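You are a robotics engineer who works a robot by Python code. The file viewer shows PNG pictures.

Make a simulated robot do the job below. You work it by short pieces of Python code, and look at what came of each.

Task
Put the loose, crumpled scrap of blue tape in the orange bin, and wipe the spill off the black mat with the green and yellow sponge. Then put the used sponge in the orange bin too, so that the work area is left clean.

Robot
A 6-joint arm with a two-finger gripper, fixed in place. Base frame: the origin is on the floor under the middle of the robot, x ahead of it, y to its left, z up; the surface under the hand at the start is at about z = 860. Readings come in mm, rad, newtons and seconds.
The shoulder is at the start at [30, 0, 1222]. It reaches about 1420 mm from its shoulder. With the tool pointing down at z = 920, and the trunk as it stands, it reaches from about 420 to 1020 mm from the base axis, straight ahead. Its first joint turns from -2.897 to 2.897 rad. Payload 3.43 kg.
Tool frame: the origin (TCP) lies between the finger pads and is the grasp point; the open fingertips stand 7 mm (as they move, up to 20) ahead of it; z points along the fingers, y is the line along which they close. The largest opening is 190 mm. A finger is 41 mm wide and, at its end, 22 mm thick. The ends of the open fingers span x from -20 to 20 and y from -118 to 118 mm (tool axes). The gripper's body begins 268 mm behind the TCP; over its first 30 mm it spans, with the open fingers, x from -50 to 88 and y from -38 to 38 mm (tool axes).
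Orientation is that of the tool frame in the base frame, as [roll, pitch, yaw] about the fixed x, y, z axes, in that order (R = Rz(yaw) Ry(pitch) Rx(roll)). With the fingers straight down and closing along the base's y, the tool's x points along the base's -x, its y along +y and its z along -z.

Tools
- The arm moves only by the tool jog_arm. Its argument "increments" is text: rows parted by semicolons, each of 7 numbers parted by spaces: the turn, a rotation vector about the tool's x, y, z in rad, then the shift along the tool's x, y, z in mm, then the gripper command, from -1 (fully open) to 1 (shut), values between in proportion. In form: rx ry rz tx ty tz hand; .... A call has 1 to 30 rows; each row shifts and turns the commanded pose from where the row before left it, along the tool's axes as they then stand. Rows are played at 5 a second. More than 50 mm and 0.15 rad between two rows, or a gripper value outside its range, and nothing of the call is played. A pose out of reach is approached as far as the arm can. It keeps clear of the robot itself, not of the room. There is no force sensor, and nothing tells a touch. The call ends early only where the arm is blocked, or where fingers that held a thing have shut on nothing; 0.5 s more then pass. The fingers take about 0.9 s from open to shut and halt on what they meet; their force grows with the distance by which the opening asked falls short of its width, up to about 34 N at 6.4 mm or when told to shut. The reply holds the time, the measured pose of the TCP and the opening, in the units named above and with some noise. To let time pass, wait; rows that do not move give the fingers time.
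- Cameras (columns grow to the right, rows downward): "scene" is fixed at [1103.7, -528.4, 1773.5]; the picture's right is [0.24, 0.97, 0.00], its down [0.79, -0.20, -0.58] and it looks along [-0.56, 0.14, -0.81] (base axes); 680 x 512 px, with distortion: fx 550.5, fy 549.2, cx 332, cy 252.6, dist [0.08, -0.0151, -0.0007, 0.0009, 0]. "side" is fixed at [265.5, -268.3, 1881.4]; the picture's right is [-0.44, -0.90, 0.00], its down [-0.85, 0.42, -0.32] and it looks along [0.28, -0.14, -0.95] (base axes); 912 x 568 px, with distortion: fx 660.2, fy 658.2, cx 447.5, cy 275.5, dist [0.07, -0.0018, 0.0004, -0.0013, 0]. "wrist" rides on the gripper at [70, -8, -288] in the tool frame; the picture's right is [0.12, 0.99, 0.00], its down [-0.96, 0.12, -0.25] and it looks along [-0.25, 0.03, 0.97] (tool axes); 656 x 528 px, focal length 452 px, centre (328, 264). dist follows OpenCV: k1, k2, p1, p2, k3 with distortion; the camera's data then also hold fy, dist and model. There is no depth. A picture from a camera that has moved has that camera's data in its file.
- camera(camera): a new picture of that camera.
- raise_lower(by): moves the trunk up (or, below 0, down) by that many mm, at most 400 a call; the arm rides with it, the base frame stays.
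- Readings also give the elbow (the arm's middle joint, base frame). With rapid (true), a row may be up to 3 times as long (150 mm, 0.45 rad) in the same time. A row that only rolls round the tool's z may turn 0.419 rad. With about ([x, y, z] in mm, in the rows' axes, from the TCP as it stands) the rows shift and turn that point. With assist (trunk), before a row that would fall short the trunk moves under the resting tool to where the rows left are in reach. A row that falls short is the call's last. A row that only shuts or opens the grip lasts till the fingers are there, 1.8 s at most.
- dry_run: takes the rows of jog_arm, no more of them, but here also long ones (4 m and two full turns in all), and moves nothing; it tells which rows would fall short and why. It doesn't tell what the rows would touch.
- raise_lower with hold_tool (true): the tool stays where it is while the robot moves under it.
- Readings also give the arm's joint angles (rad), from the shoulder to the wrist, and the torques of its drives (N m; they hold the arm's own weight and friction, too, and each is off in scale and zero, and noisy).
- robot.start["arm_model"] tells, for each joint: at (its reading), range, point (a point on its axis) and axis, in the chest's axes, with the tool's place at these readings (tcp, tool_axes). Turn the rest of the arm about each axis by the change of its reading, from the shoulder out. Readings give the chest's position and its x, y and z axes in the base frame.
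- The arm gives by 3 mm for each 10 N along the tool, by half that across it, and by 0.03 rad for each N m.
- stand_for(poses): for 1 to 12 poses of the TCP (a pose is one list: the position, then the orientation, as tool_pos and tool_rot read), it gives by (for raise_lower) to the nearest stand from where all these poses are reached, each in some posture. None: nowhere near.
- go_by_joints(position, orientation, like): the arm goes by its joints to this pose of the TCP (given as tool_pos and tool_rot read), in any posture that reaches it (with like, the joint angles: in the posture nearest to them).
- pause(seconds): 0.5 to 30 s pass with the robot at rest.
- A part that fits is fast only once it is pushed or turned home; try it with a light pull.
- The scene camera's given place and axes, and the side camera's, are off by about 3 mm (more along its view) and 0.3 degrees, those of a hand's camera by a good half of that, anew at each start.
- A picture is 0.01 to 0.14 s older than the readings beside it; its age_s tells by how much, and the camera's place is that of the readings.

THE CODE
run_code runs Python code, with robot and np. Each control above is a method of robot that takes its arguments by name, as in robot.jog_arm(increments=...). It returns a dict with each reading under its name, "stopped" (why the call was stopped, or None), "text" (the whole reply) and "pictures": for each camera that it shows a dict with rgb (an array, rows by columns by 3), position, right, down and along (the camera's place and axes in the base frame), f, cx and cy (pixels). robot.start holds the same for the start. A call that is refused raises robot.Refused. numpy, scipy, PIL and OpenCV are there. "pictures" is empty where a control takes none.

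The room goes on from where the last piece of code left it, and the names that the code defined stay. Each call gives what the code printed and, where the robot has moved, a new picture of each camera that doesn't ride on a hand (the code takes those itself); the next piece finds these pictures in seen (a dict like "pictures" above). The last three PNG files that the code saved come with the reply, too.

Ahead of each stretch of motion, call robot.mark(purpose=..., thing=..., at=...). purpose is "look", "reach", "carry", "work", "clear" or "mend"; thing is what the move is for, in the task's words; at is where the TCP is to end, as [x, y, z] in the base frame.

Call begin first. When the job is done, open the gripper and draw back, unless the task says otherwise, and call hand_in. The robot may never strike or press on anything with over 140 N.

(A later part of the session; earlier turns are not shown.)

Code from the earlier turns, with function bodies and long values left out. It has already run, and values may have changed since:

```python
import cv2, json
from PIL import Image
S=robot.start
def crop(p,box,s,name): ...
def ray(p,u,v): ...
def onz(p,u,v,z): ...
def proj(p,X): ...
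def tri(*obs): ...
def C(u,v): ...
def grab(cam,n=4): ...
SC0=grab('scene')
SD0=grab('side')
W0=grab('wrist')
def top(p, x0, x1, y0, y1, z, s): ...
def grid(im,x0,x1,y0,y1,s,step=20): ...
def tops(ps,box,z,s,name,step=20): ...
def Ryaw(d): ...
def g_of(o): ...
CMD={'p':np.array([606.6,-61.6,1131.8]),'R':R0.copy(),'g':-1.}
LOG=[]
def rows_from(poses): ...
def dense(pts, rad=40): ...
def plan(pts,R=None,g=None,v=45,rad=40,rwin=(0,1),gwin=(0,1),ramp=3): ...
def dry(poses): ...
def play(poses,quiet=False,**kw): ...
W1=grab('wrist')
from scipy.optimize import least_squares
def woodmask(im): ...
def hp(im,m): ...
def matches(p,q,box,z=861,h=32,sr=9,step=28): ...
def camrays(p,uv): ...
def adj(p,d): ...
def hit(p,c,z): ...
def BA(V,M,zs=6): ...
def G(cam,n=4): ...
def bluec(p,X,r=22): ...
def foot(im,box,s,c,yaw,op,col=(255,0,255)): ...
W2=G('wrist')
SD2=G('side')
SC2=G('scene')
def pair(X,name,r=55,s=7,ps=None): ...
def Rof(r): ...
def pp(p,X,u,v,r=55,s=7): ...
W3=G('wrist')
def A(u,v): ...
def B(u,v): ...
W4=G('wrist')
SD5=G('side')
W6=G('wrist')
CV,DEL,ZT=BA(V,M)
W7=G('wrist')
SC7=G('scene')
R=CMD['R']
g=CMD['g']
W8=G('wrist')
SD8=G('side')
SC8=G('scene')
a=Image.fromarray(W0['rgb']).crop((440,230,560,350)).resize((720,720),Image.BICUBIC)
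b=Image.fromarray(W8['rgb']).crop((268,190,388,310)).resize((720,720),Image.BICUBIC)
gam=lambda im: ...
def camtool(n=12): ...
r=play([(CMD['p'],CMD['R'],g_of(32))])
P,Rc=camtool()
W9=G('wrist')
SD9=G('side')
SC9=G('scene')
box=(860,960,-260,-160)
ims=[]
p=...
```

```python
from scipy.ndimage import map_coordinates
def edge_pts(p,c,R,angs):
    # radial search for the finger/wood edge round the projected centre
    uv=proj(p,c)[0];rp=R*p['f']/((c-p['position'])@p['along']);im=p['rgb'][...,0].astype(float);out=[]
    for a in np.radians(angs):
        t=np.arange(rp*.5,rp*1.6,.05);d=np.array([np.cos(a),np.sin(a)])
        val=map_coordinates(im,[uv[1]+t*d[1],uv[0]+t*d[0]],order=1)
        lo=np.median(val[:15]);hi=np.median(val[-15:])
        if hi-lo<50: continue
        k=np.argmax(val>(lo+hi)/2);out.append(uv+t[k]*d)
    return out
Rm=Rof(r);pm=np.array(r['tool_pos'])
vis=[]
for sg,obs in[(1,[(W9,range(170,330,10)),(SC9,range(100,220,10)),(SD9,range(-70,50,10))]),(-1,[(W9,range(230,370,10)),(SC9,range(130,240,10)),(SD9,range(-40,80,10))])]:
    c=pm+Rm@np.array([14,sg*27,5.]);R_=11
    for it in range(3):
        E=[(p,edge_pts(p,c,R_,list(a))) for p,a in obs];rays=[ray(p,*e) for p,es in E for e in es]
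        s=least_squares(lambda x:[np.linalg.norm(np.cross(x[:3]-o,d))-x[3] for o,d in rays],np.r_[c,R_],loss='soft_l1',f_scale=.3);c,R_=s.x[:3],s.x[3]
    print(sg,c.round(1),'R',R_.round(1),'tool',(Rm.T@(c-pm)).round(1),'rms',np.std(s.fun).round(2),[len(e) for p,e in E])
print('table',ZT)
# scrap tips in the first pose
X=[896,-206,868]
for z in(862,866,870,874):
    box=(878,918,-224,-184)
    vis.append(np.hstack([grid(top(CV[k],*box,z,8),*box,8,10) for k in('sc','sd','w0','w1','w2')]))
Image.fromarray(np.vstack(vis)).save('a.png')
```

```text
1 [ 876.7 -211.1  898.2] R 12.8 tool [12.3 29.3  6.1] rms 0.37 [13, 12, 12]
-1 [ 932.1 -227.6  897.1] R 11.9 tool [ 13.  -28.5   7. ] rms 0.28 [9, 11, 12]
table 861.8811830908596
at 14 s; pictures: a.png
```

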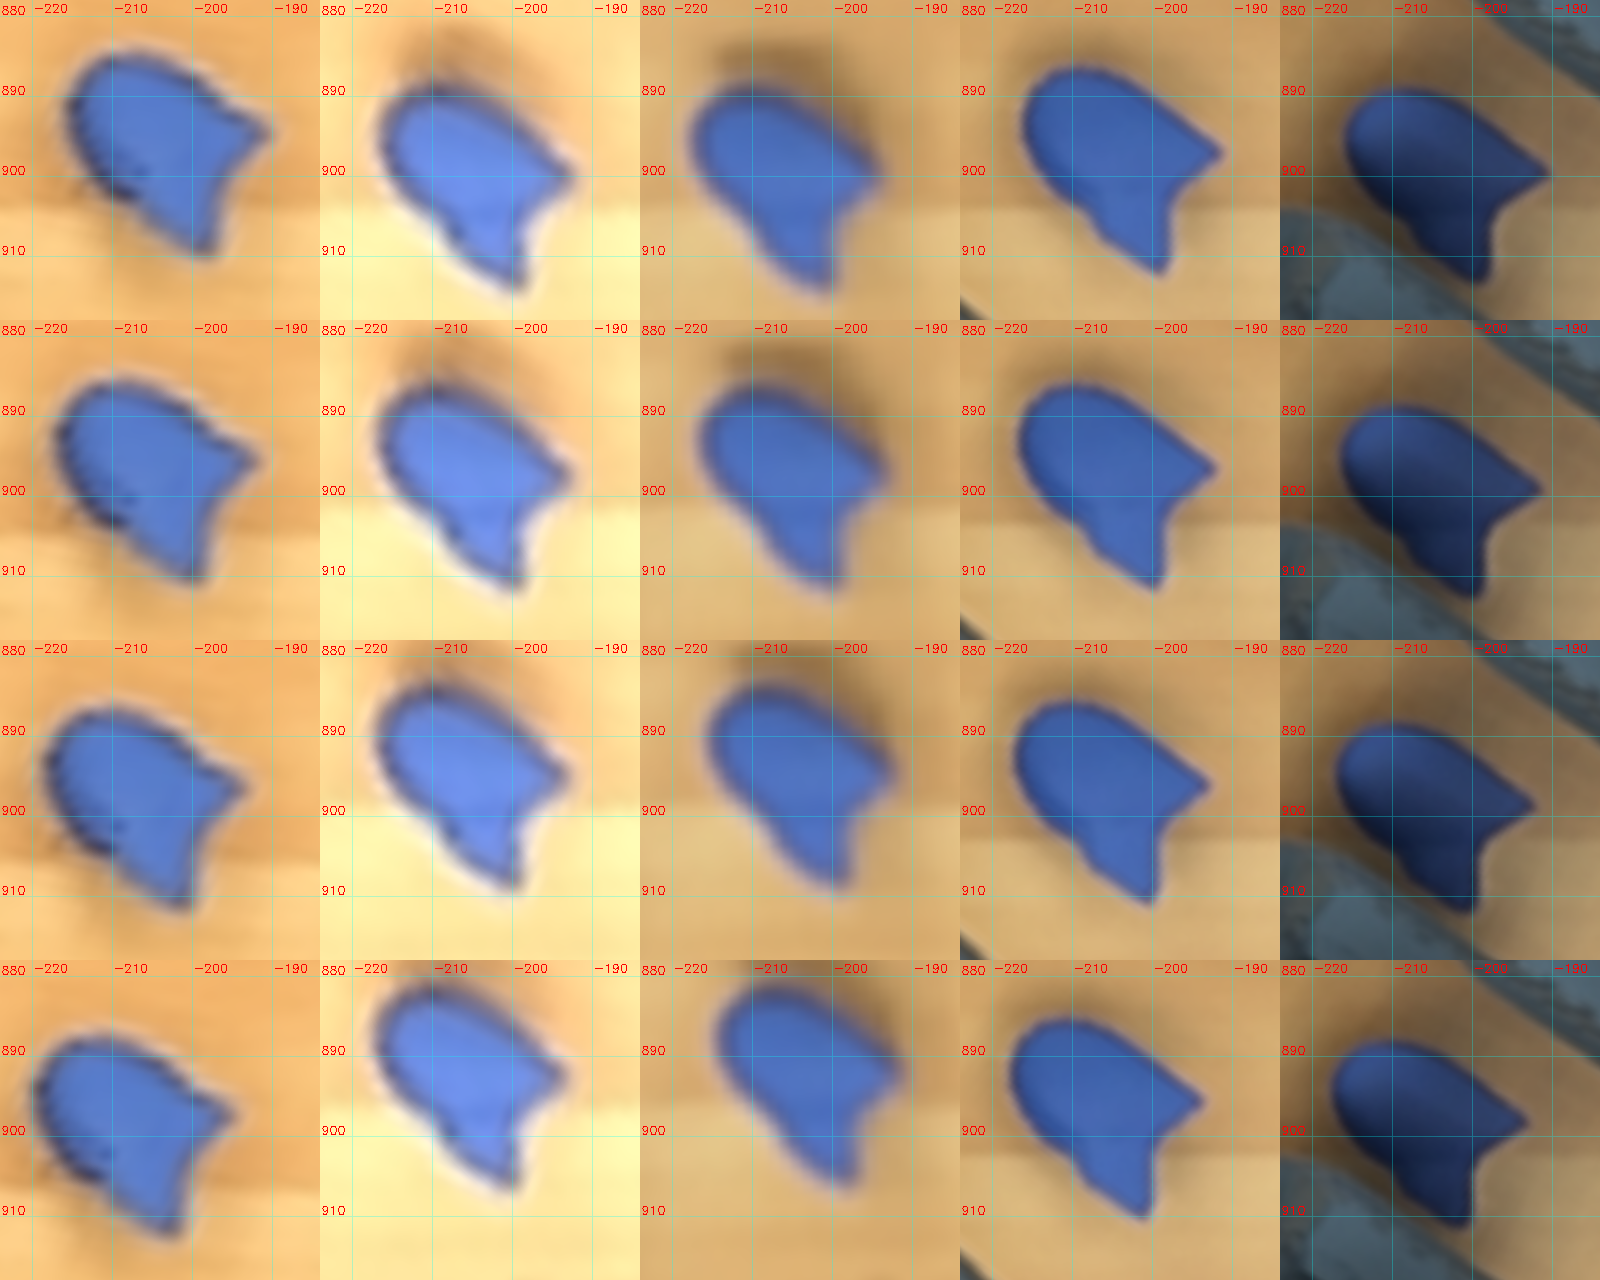

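```python
box=(875,925,-230,-180);s=7
rows=[]
for ps in([CV['sc'],SC2,SC7,SC9],[CV['sd'],SD2,SD5,SD9],[CV['w1'],CV['w2'],W4,CV['w6']]):
    rows.append(np.hstack([grid(gam(top(p,*box,866,s)),*box,s,10) for p in ps]))
Image.fromarray(np.vstack(rows)).save('a.png')
ims=[gam(Image.fromarray(p['rgb']).crop((295,210,365,280)).resize((700,700),Image.BICUBIC)) for p in(W1,W2,W6,W9)]
Image.fromarray(np.vstack([np.hstack(ims[:2]),np.hstack(ims[2:])])).save('b.png')
```

```text
at 14 s; pictures: a.png, b.png
```

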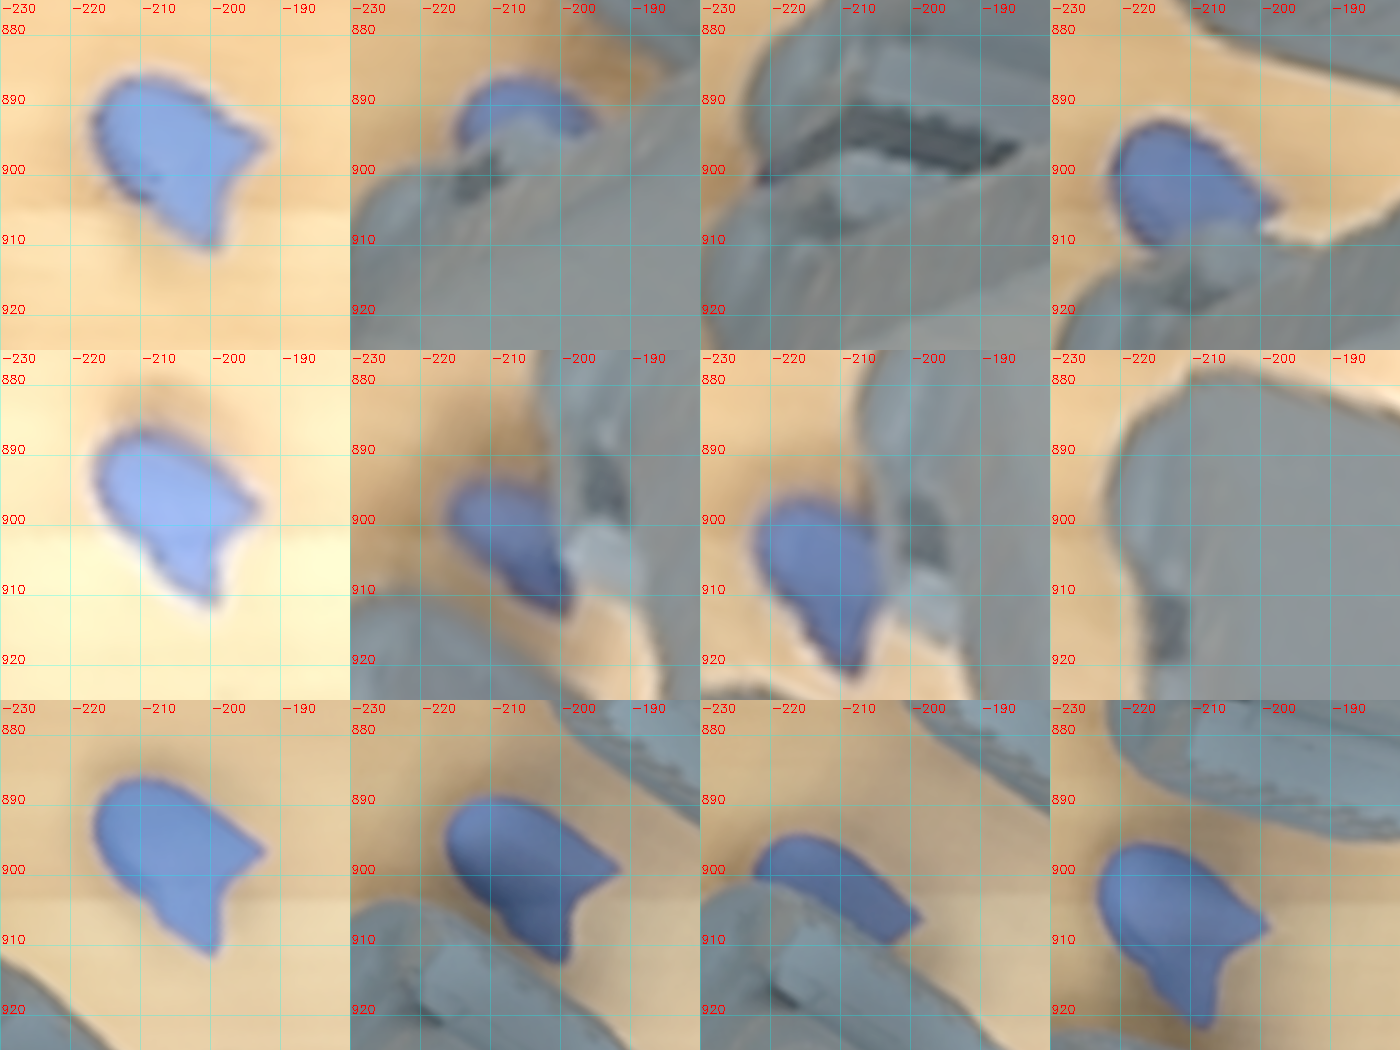

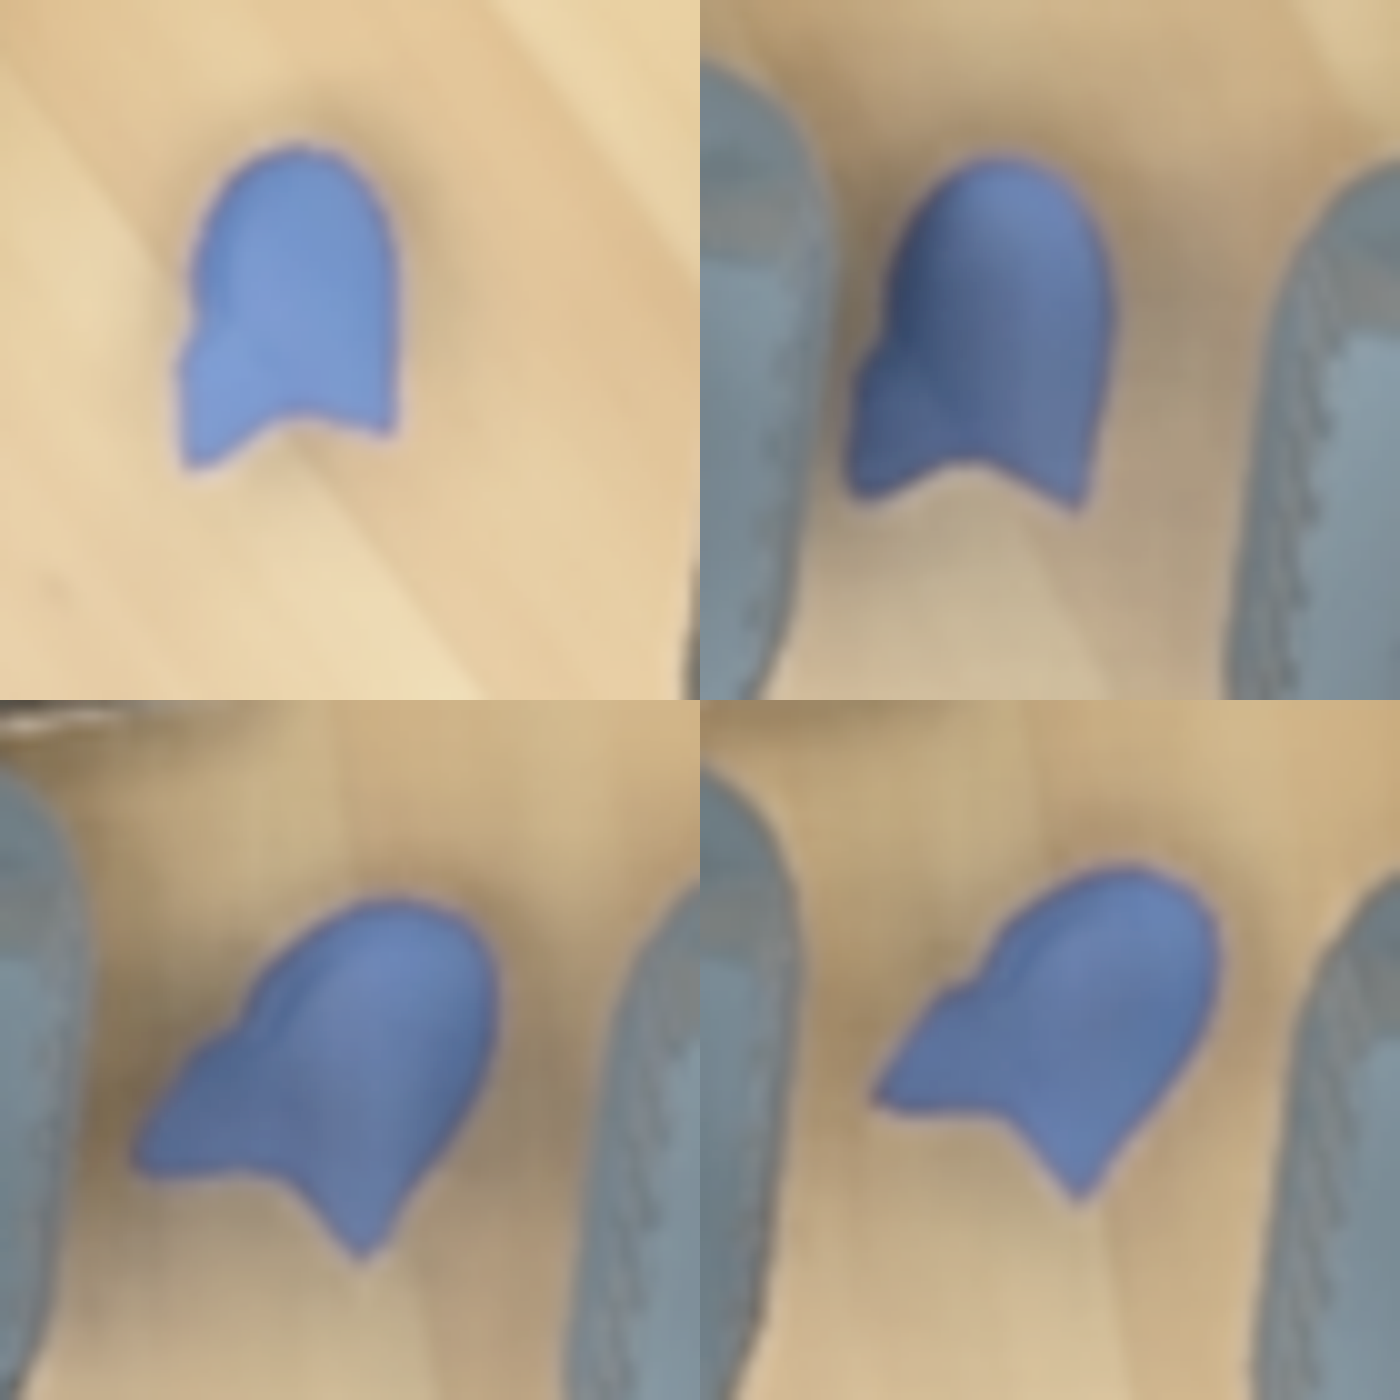

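```python
robot.mark(purpose='mend',thing='crumpled scrap of blue tape',at=[906.8,-209,878.5])
R=Ryaw(81);g=CMD['g'];q=lambda z:np.array([906.8,-209,z])
r=play([(np.array([907.6,-208.5,898]),Ryaw(78),g),(q(890),R,g),(q(883),R,g),(q(879.5),R,g),(q(878),R,g),(q(878),R,g_of(28)),(q(878),R,g_of(24))])
Wa=G('wrist');crop(Wa,(268,190,388,310),7,'a.png');print(Wa['position'])
pair([906,-208,870],'b.png',r=35,s=10)
```

```text
cmd [ 906.8 -209.   878. ] stopped None
t: 15.7
tool_pos: [906.3, -208.4, 880.6]
tool_rot: [3.141, -0.003, -1.722]
opening: 23.2
joint angles: [0.234, 1.019, 0.0, 1.098, -0.002, 1.025, -1.653]
joint torques: [0.22, -61.49, -0.5, -18.98, 0.14, -0.31, -0.47]
elbow: [526.0, -117.0, 1482.5]
joints allow a turn about the tool's z of: [4.538, -1.222]
trunk travel left (down, up): [-199.0, 241.0]
chest position: [1.0, 0.0, 1220.6]
chest axes: [[1.0, 0.0, -0.0008], [0.0, 1.0, 0.0], [0.0008, 0.0, 1.0]]
[ 903.97713766 -278.11716394 1167.18002986]
at 16 s; pictures: scene, side, a.png, b.png
```

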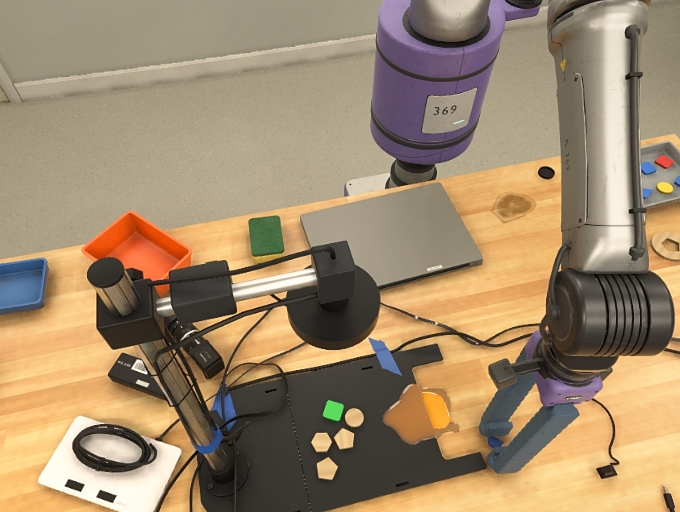

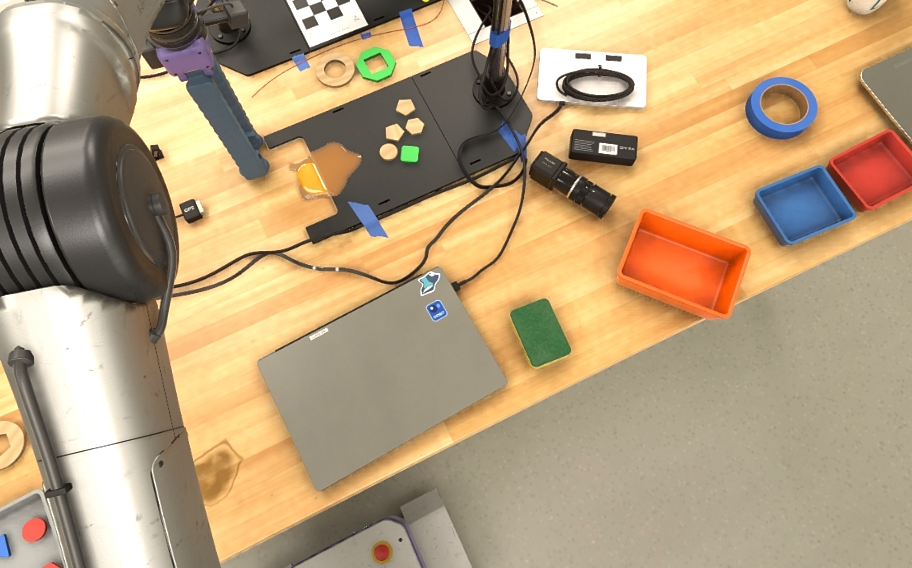

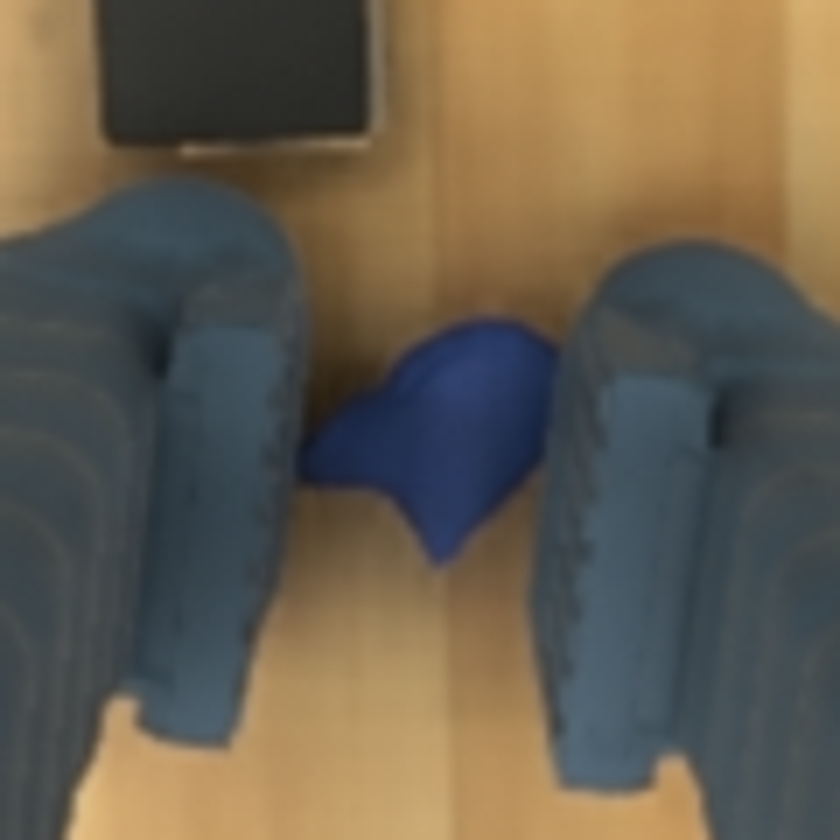

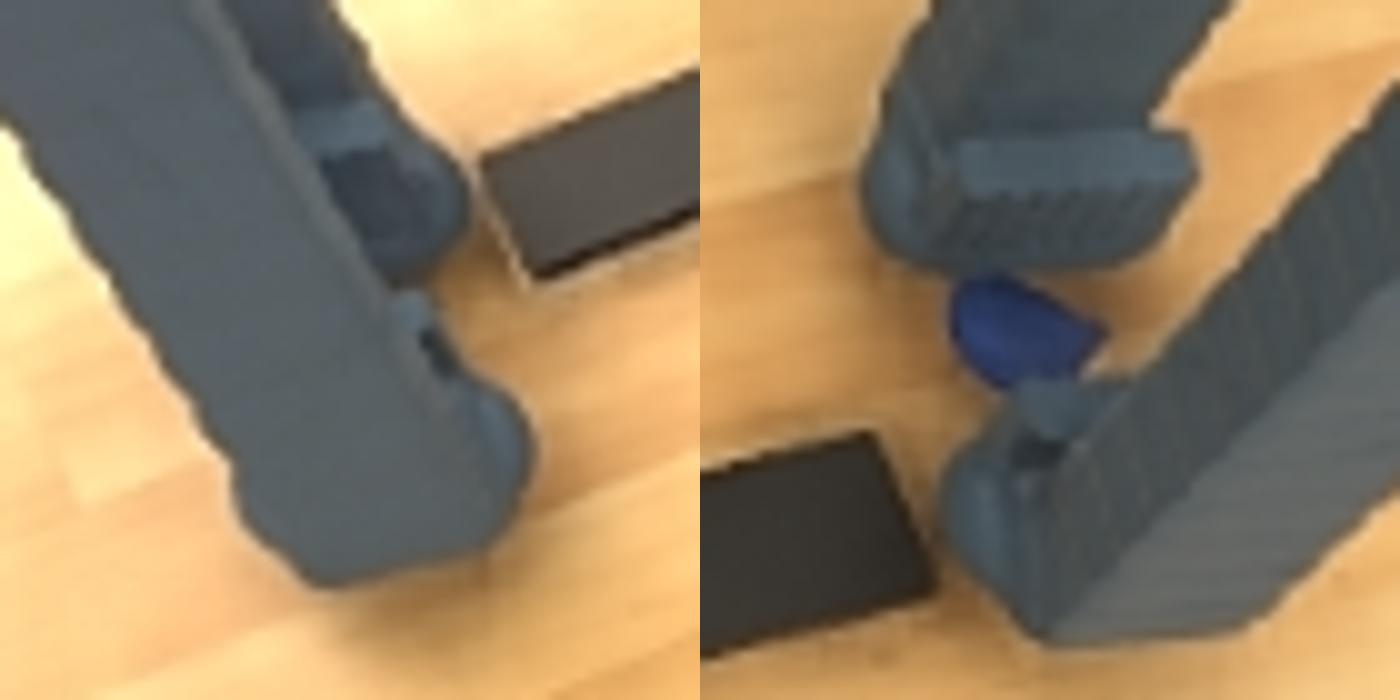

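```python
r=play([(CMD['p'],CMD['R'],g_of(20.7))])
Wb=G('wrist');print(Wb['position'])
def wpair(ps,name,box=(268,190,388,310),s=6):
    Image.fromarray(np.hstack([Image.fromarray(p['rgb']).crop(box).resize(((box[2]-box[0])*s,(box[3]-box[1])*s),Image.BICUBIC) for p in ps])).save(name)
wpair([Wa,Wb],'a.png')
```

```text
cmd [ 906.8 -209.   878. ] stopped None
t: 16.3
tool_pos: [905.6, -208.6, 881.3]
tool_rot: [-3.141, -0.003, -1.722]
opening: 19.7
joint angles: [0.234, 1.019, 0.0, 1.096, -0.002, 1.025, -1.653]
joint torques: [-0.01, -59.14, -0.58, -17.85, -0.06, -0.65, -0.44]
elbow: [526.3, -119.5, 1483.3]
joints allow a turn about the tool's z of: [4.538, -1.222]
trunk travel left (down, up): [-199.0, 241.0]
chest position: [0.2, -0.6, 1220.2]
chest axes: [[1.0, 0.0, -0.0005], [0.0, 1.0, -0.0001], [0.0005, 0.0001, 1.0]]
[ 903.87546032 -277.71695009 1167.57934905]
at 16 s; pictures: scene, side, a.png
```

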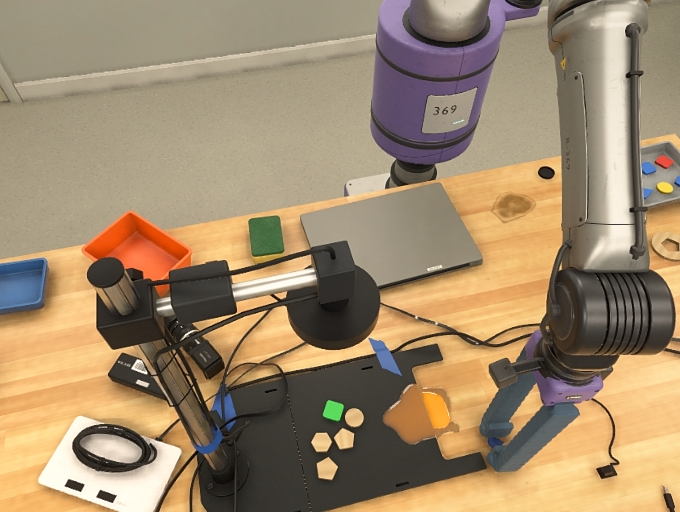

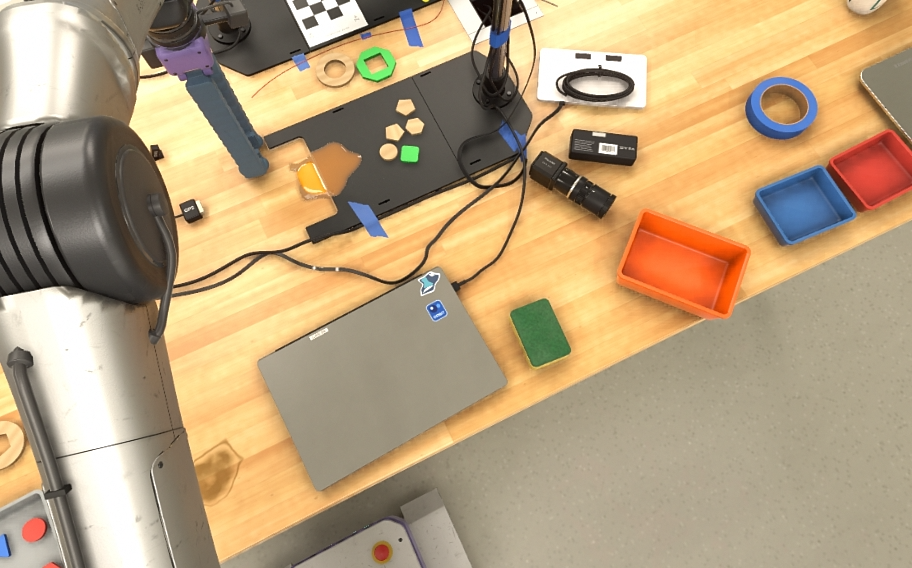

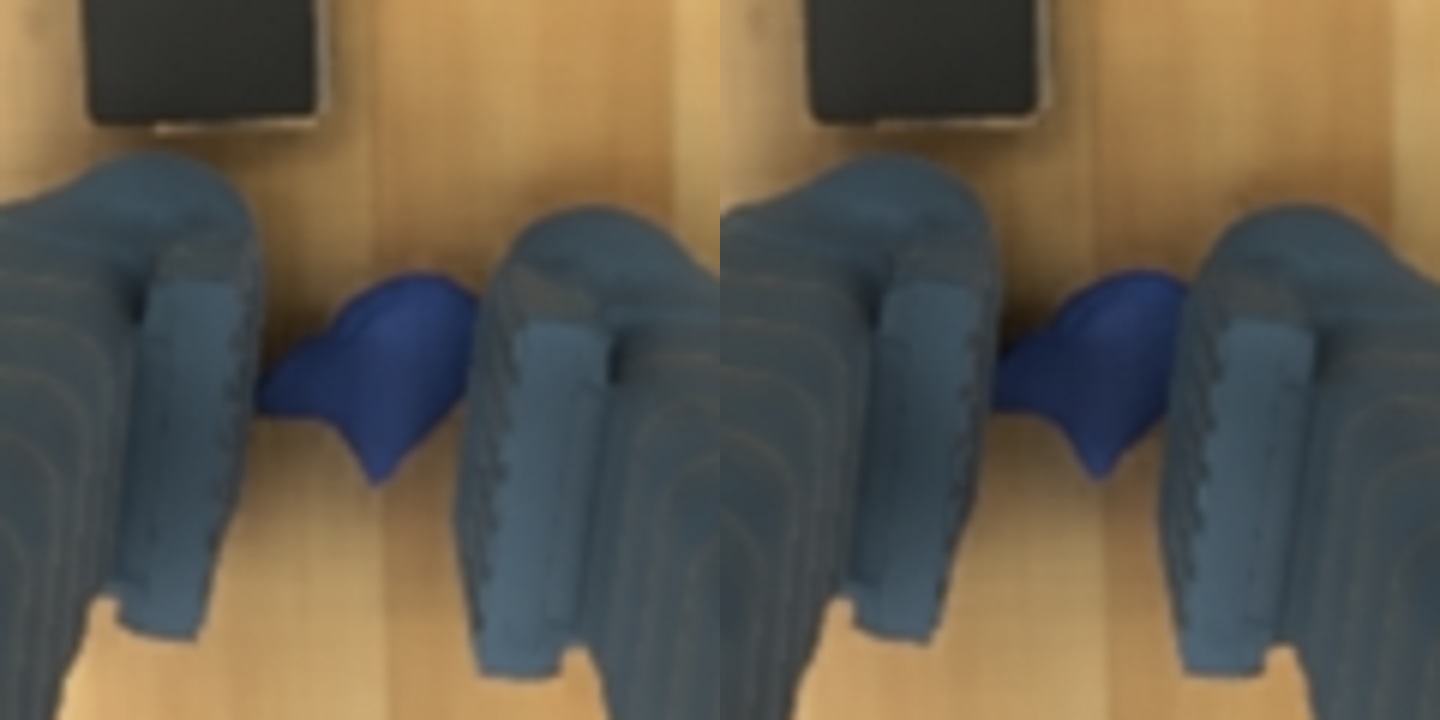

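```python
def cammove(p,q,z=862):
    a=cv2.cvtColor(p['rgb'],cv2.COLOR_RGB2GRAY);b=cv2.cvtColor(q['rgb'],cv2.COLOR_RGB2GRAY)
    im=p['rgb'].astype(int);m=cv2.dilate(((im[...,2]-im[...,0])>8).astype(np.uint8),np.ones((35,35),np.uint8))==0
    f=cv2.goodFeaturesToTrack(a,200,.01,8,mask=m.astype(np.uint8));g,st,e=cv2.calcOpticalFlowPyrLK(a,b,f,None,winSize=(17,17))
    ok=st[:,0]==1;X=hit(p,camrays(p,f[ok,0]),z)
    s=least_squares(lambda d:(proj(adj(p,d),X)-g[ok,0]).ravel(),np.zeros(6),loss='soft_l1',f_scale=.15,x_scale=[1,1,1,.003,.003,.003])
    n=adj(p,s.x);return (n['position']-p['position']).round(2),s.x[3:].round(4),np.median(np.abs(s.fun)).round(2),n
print(cammove(Wa,Wb)[:3])
print(cammove(W6,W7)[:3],cammove(W2,W3)[:3],cammove(W2,W4)[:3],cammove(W6,Wa)[:3])
n=cammove(Wa,Wb)[3];n['rgb']=Wb['rgb']
box=(885,930,-232,-187);s=11
Image.fromarray(np.hstack([grid(gam(top(p,*box,866,s)),*box,s,5) for p in(W9,Wa,n)])).save('a.png')
```

```text
(array([-0.19,  0.34,  1.68]), array([ 0.0013, -0.001 , -0.0005]), np.float64(0.42))
(array([0.44, 0.34, 5.73]), array([ 0.0014,  0.0005, -0.0026]), np.float64(0.25)) (array([-0.48, -0.32,  1.08]), array([-0.0008,  0.0028, -0.0008]), np.float64(0.27)) (array([-1.67,  0.82,  0.38]), array([-0.    , -0.0014, -0.0028]), np.float64(0.17)) (array([ 7.69, -0.62,  0.98]), array([ 0.006 ,  0.0323, -0.1188]), np.float64(1.56))
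at 16 s; pictures: a.png
```

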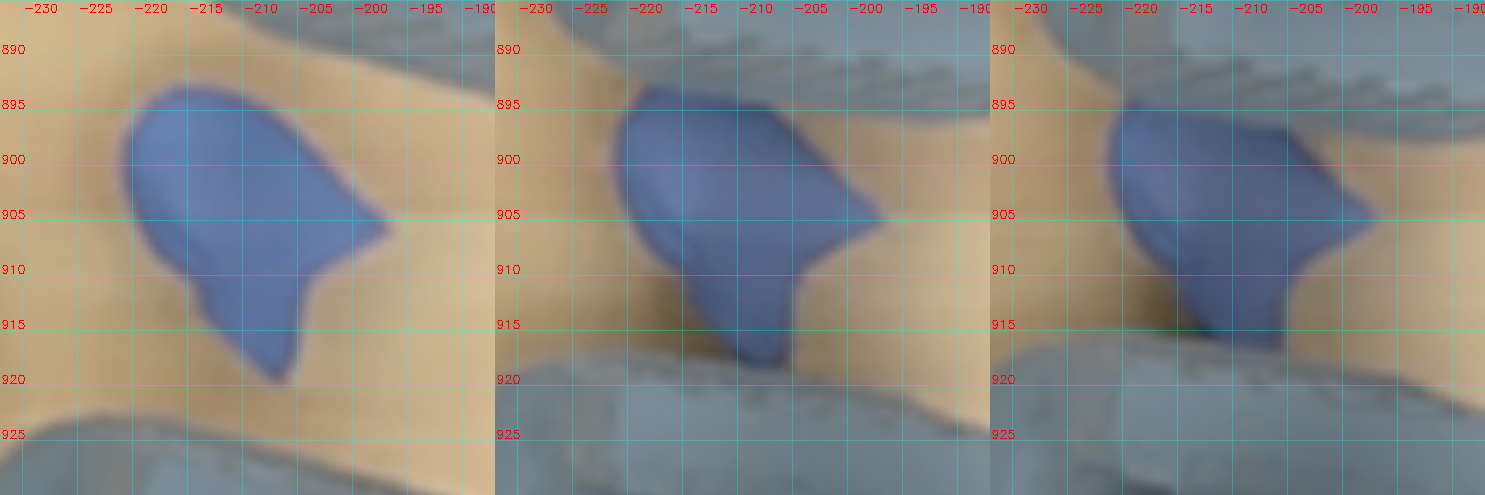

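```python
r=play([(CMD['p'],CMD['R'],g_of(17.5))])
Wc=G('wrist');print(Wc['position'],cammove(Wb,Wc)[:3])
wpair([Wb,Wc],'a.png');pair([906,-208,870],'b.png',r=35,s=10)
```

```text
cmd [ 906.8 -209.   878. ] stopped None
t: 16.9
tool_pos: [906.4, -209.0, 883.7]
tool_rot: [-3.141, -0.001, -1.722]
opening: 17.2
joint angles: [0.234, 1.018, 0.0, 1.096, 0.0, 1.026, -1.653]
joint torques: [2.12, -57.18, -0.45, -17.08, -0.74, -0.7, -0.5]
elbow: [526.3, -119.5, 1483.3]
joints allow a turn about the tool's z of: [4.538, -1.222]
trunk travel left (down, up): [-199.0, 241.0]
chest position: [0.1, -0.5, 1220.2]
chest axes: [[1.0, 0.0, -0.0004], [0.0, 1.0, -0.0002], [0.0004, 0.0002, 1.0]]
[ 903.4757351  -278.61587455 1169.77914283] (array([ 0.27, -0.39,  1.21]), array([-0.0004,  0.0006,  0.    ]), np.float64(0.32))
at 17 s; pictures: scene, side, a.png, b.png
```

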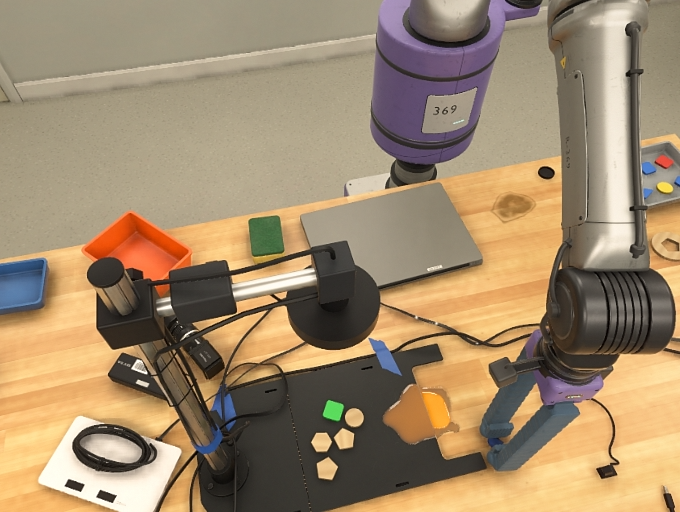

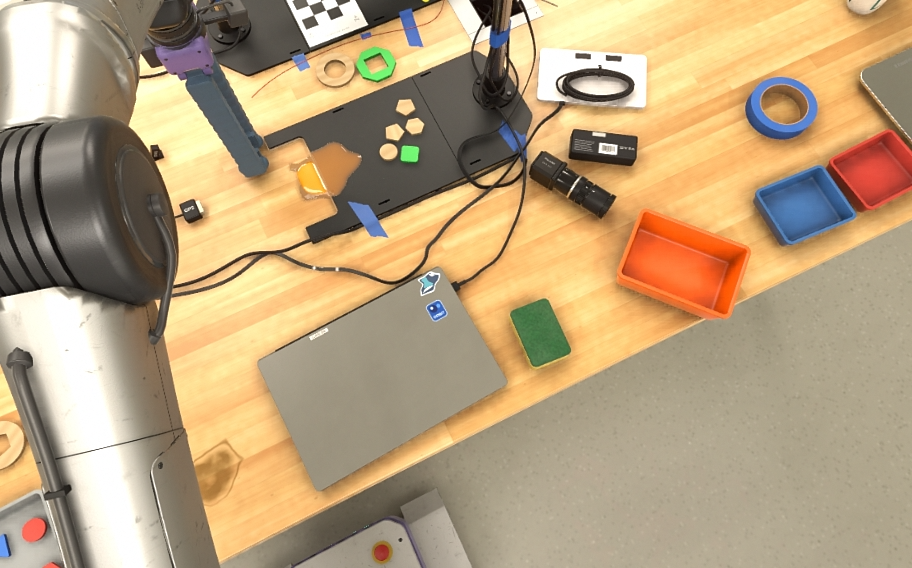

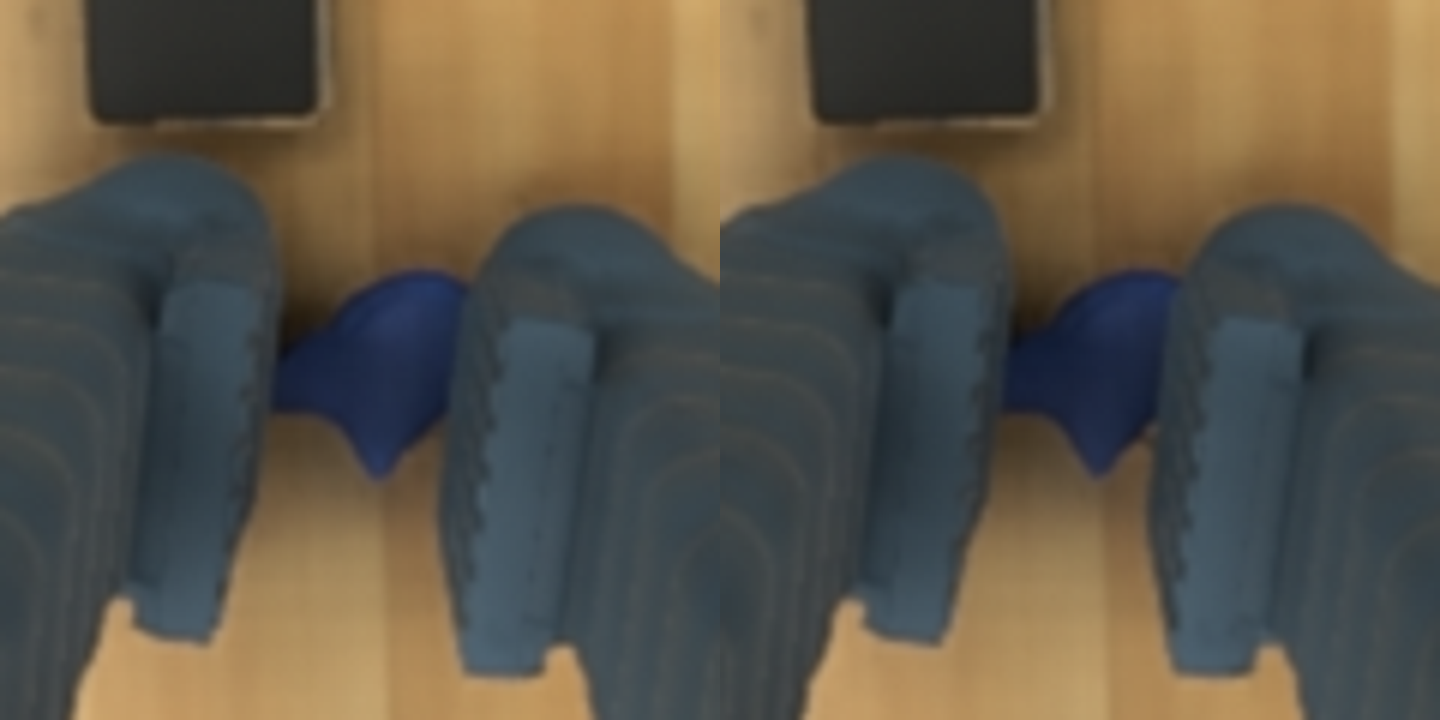

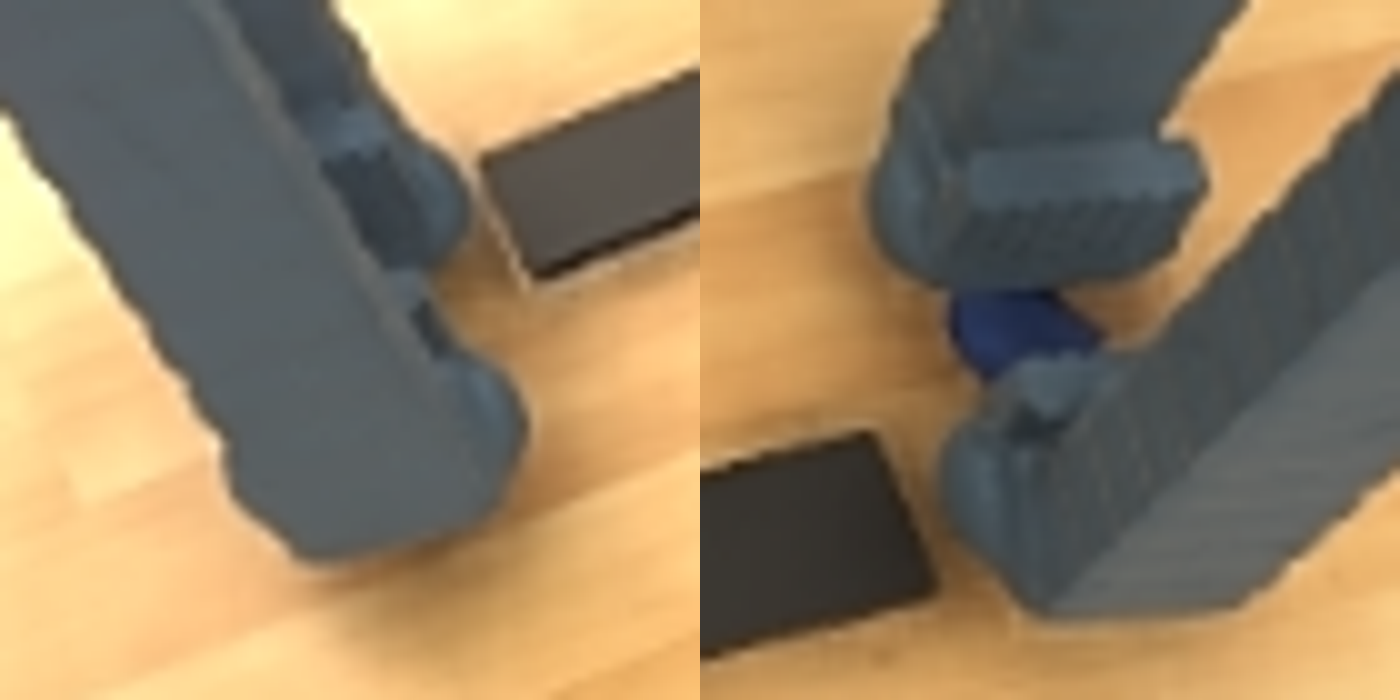

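```python
SCc=G('scene',8)
box=(885,940,-245,-190);s=9
Image.fromarray(np.vstack([np.hstack([grid(gam(top(p,*box,866.5,s)),*box,s,5) for p in ps]) for ps in[(W9,Wa,Wc),(SC9,CV['sc'],SCc)]])).save('a.png')
SDc=G('side',8)
def big(p,X,r=16,s=22):
    u,v=proj(p,X)[0].round().astype(int);return np.array(Image.fromarray(p['rgb']).crop((u-r,v-r,u+r,v+r)).resize((2*r*s,2*r*s),Image.LANCZOS))
X=[897,-205,866]
Image.fromarray(np.vstack([np.hstack([big(CV['sd'],X,14),big(SD2,X,14)]),np.hstack([big(CV['sc'],X,14),big(CV['w0'],X,14)])])).save('b.png')
```

```text
at 17 s; pictures: a.png, b.png
```

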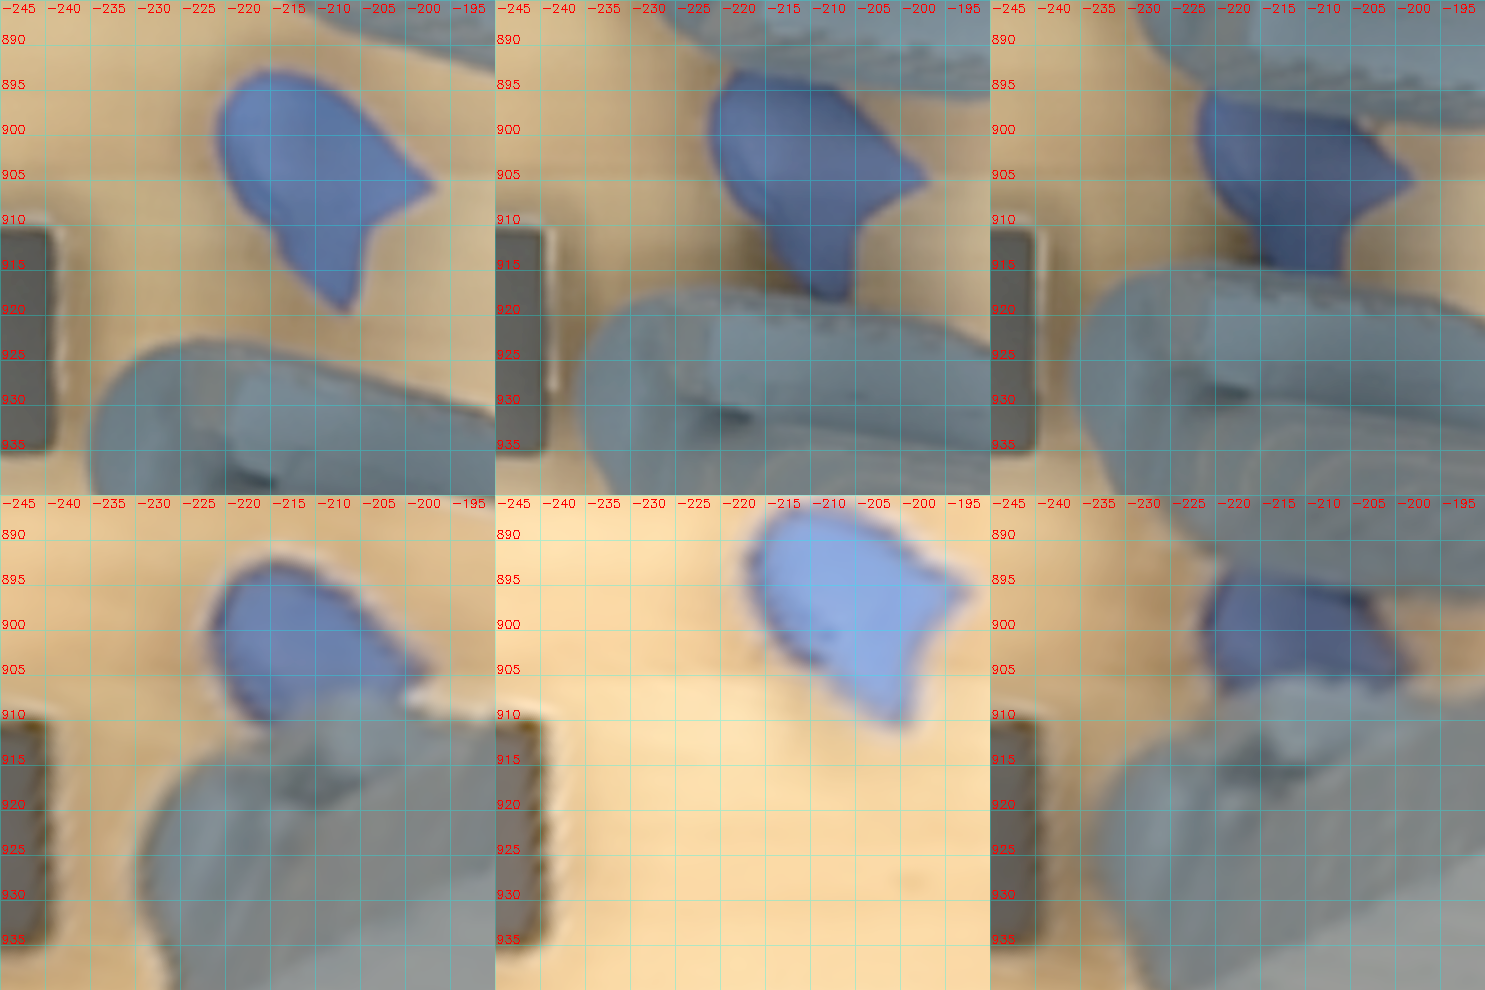

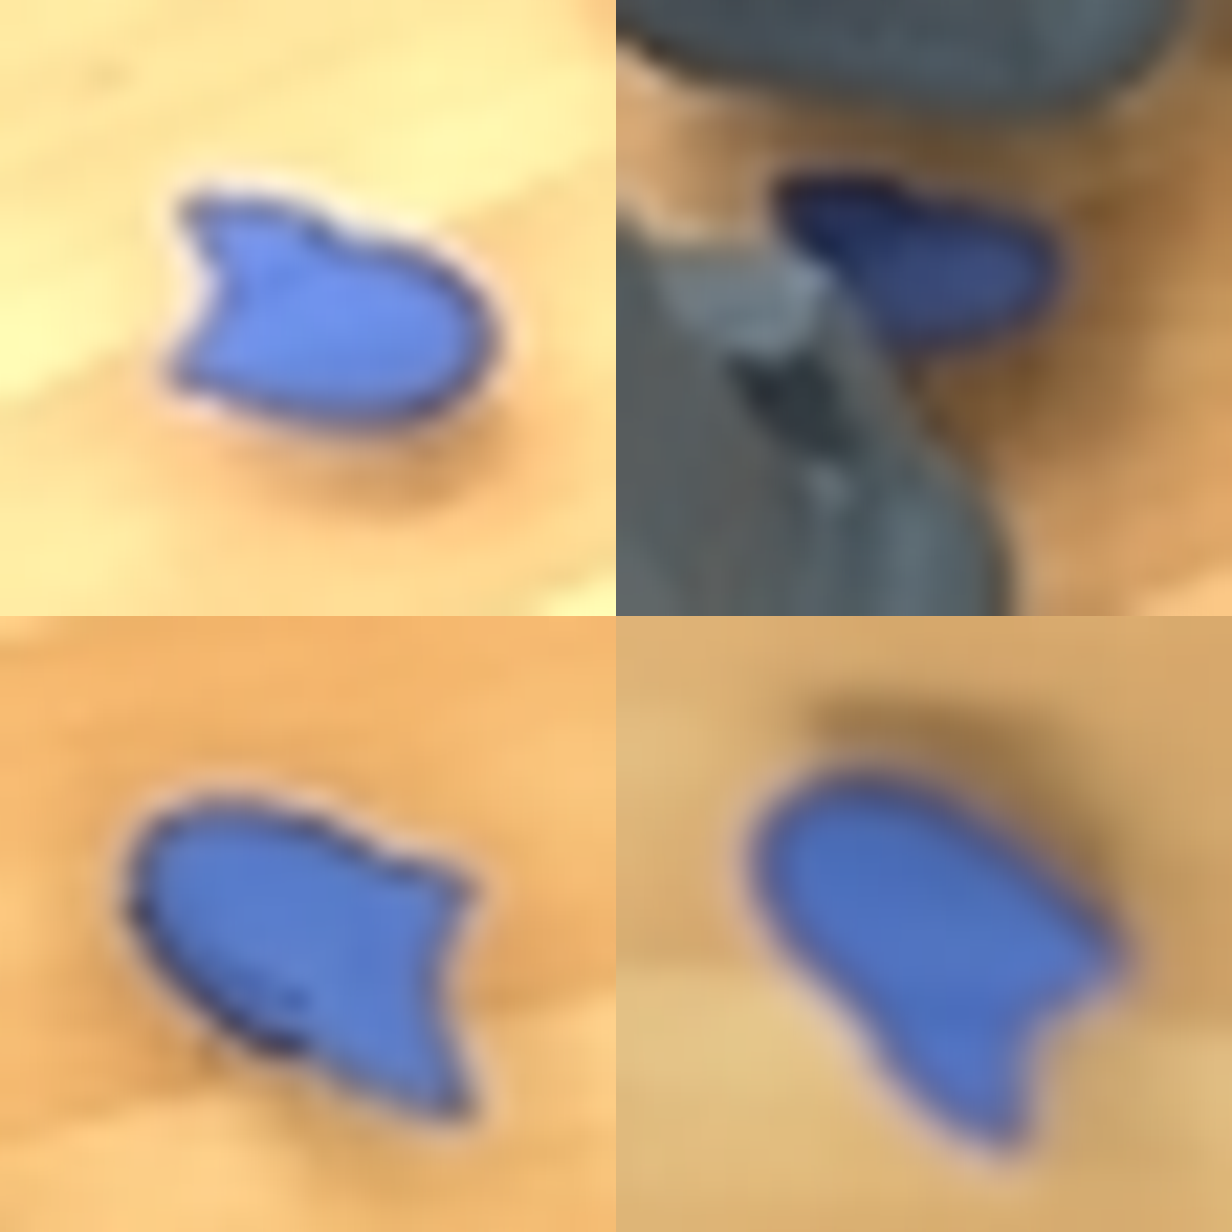

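```python
def enh(p,X,r,s,lo=25,hi=125):
    u,v=proj(p,X)[0].round().astype(int);im=np.array(Image.fromarray(p['rgb']).crop((u-r,v-r,u+r,v+r)).resize((2*r*s,2*r*s),Image.BICUBIC)).astype(float)
    return np.ascontiguousarray(np.clip((im-lo)/(hi-lo)*255,0,255).astype(np.uint8)),lambda P:((proj(p,P)-[u-r,v-r]+.5)*s-.5).round().astype(np.int32)
rr=[l[1] for l in LOG if l[1]['t']==13.7 or abs(l[1]['t']-13.7)<.06][0];Rm=Rof(rr);pm=np.array(rr['tool_pos'])
T=lambda a:pm+np.array(a,float)@Rm.T
ims=[];ims2=[]
for p,sg,r_,s in[(SC9,1,24,11),(SD9,-1,24,11),(W9,1,44,6)]:
    im,f=enh(p,T([3,sg*22,-3]),r_,s);ims2.append(im.copy())
    cv2.polylines(im,[f(T([[20.5,sg*16.3,7],[-20.5,sg*16.3,7],[-20.5,sg*18.5,-20],[20.5,sg*18.5,-20]]))],True,(255,0,0),1);ims.append(im)
Image.fromarray(np.vstack([np.hstack(ims2),np.hstack(ims)])).save('a.png')
Rm=Rof(S);pm=np.array(S['tool_pos']);ims=[];ims2=[]
for p,sg,r_,s in[(CV['sc'],1,24,11),(CV['sd'],1,24,11),(CV['w0'],1,44,6)]:
    im,f=enh(p,T([3,sg*98,-12]),r_,s);ims2.append(im.copy())
    cv2.polylines(im,[f(T([[20.5,sg*96.5,-1.5],[-20.5,sg*96.5,-1.5],[-20.5,sg*91,-28],[20.5,sg*91,-28]]))],True,(255,0,0),1);ims.append(im)
Image.fromarray(np.vstack([np.hstack(ims2),np.hstack(ims)])).save('b.png')
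```

```text
at 17 s; pictures: a.png, b.png
```

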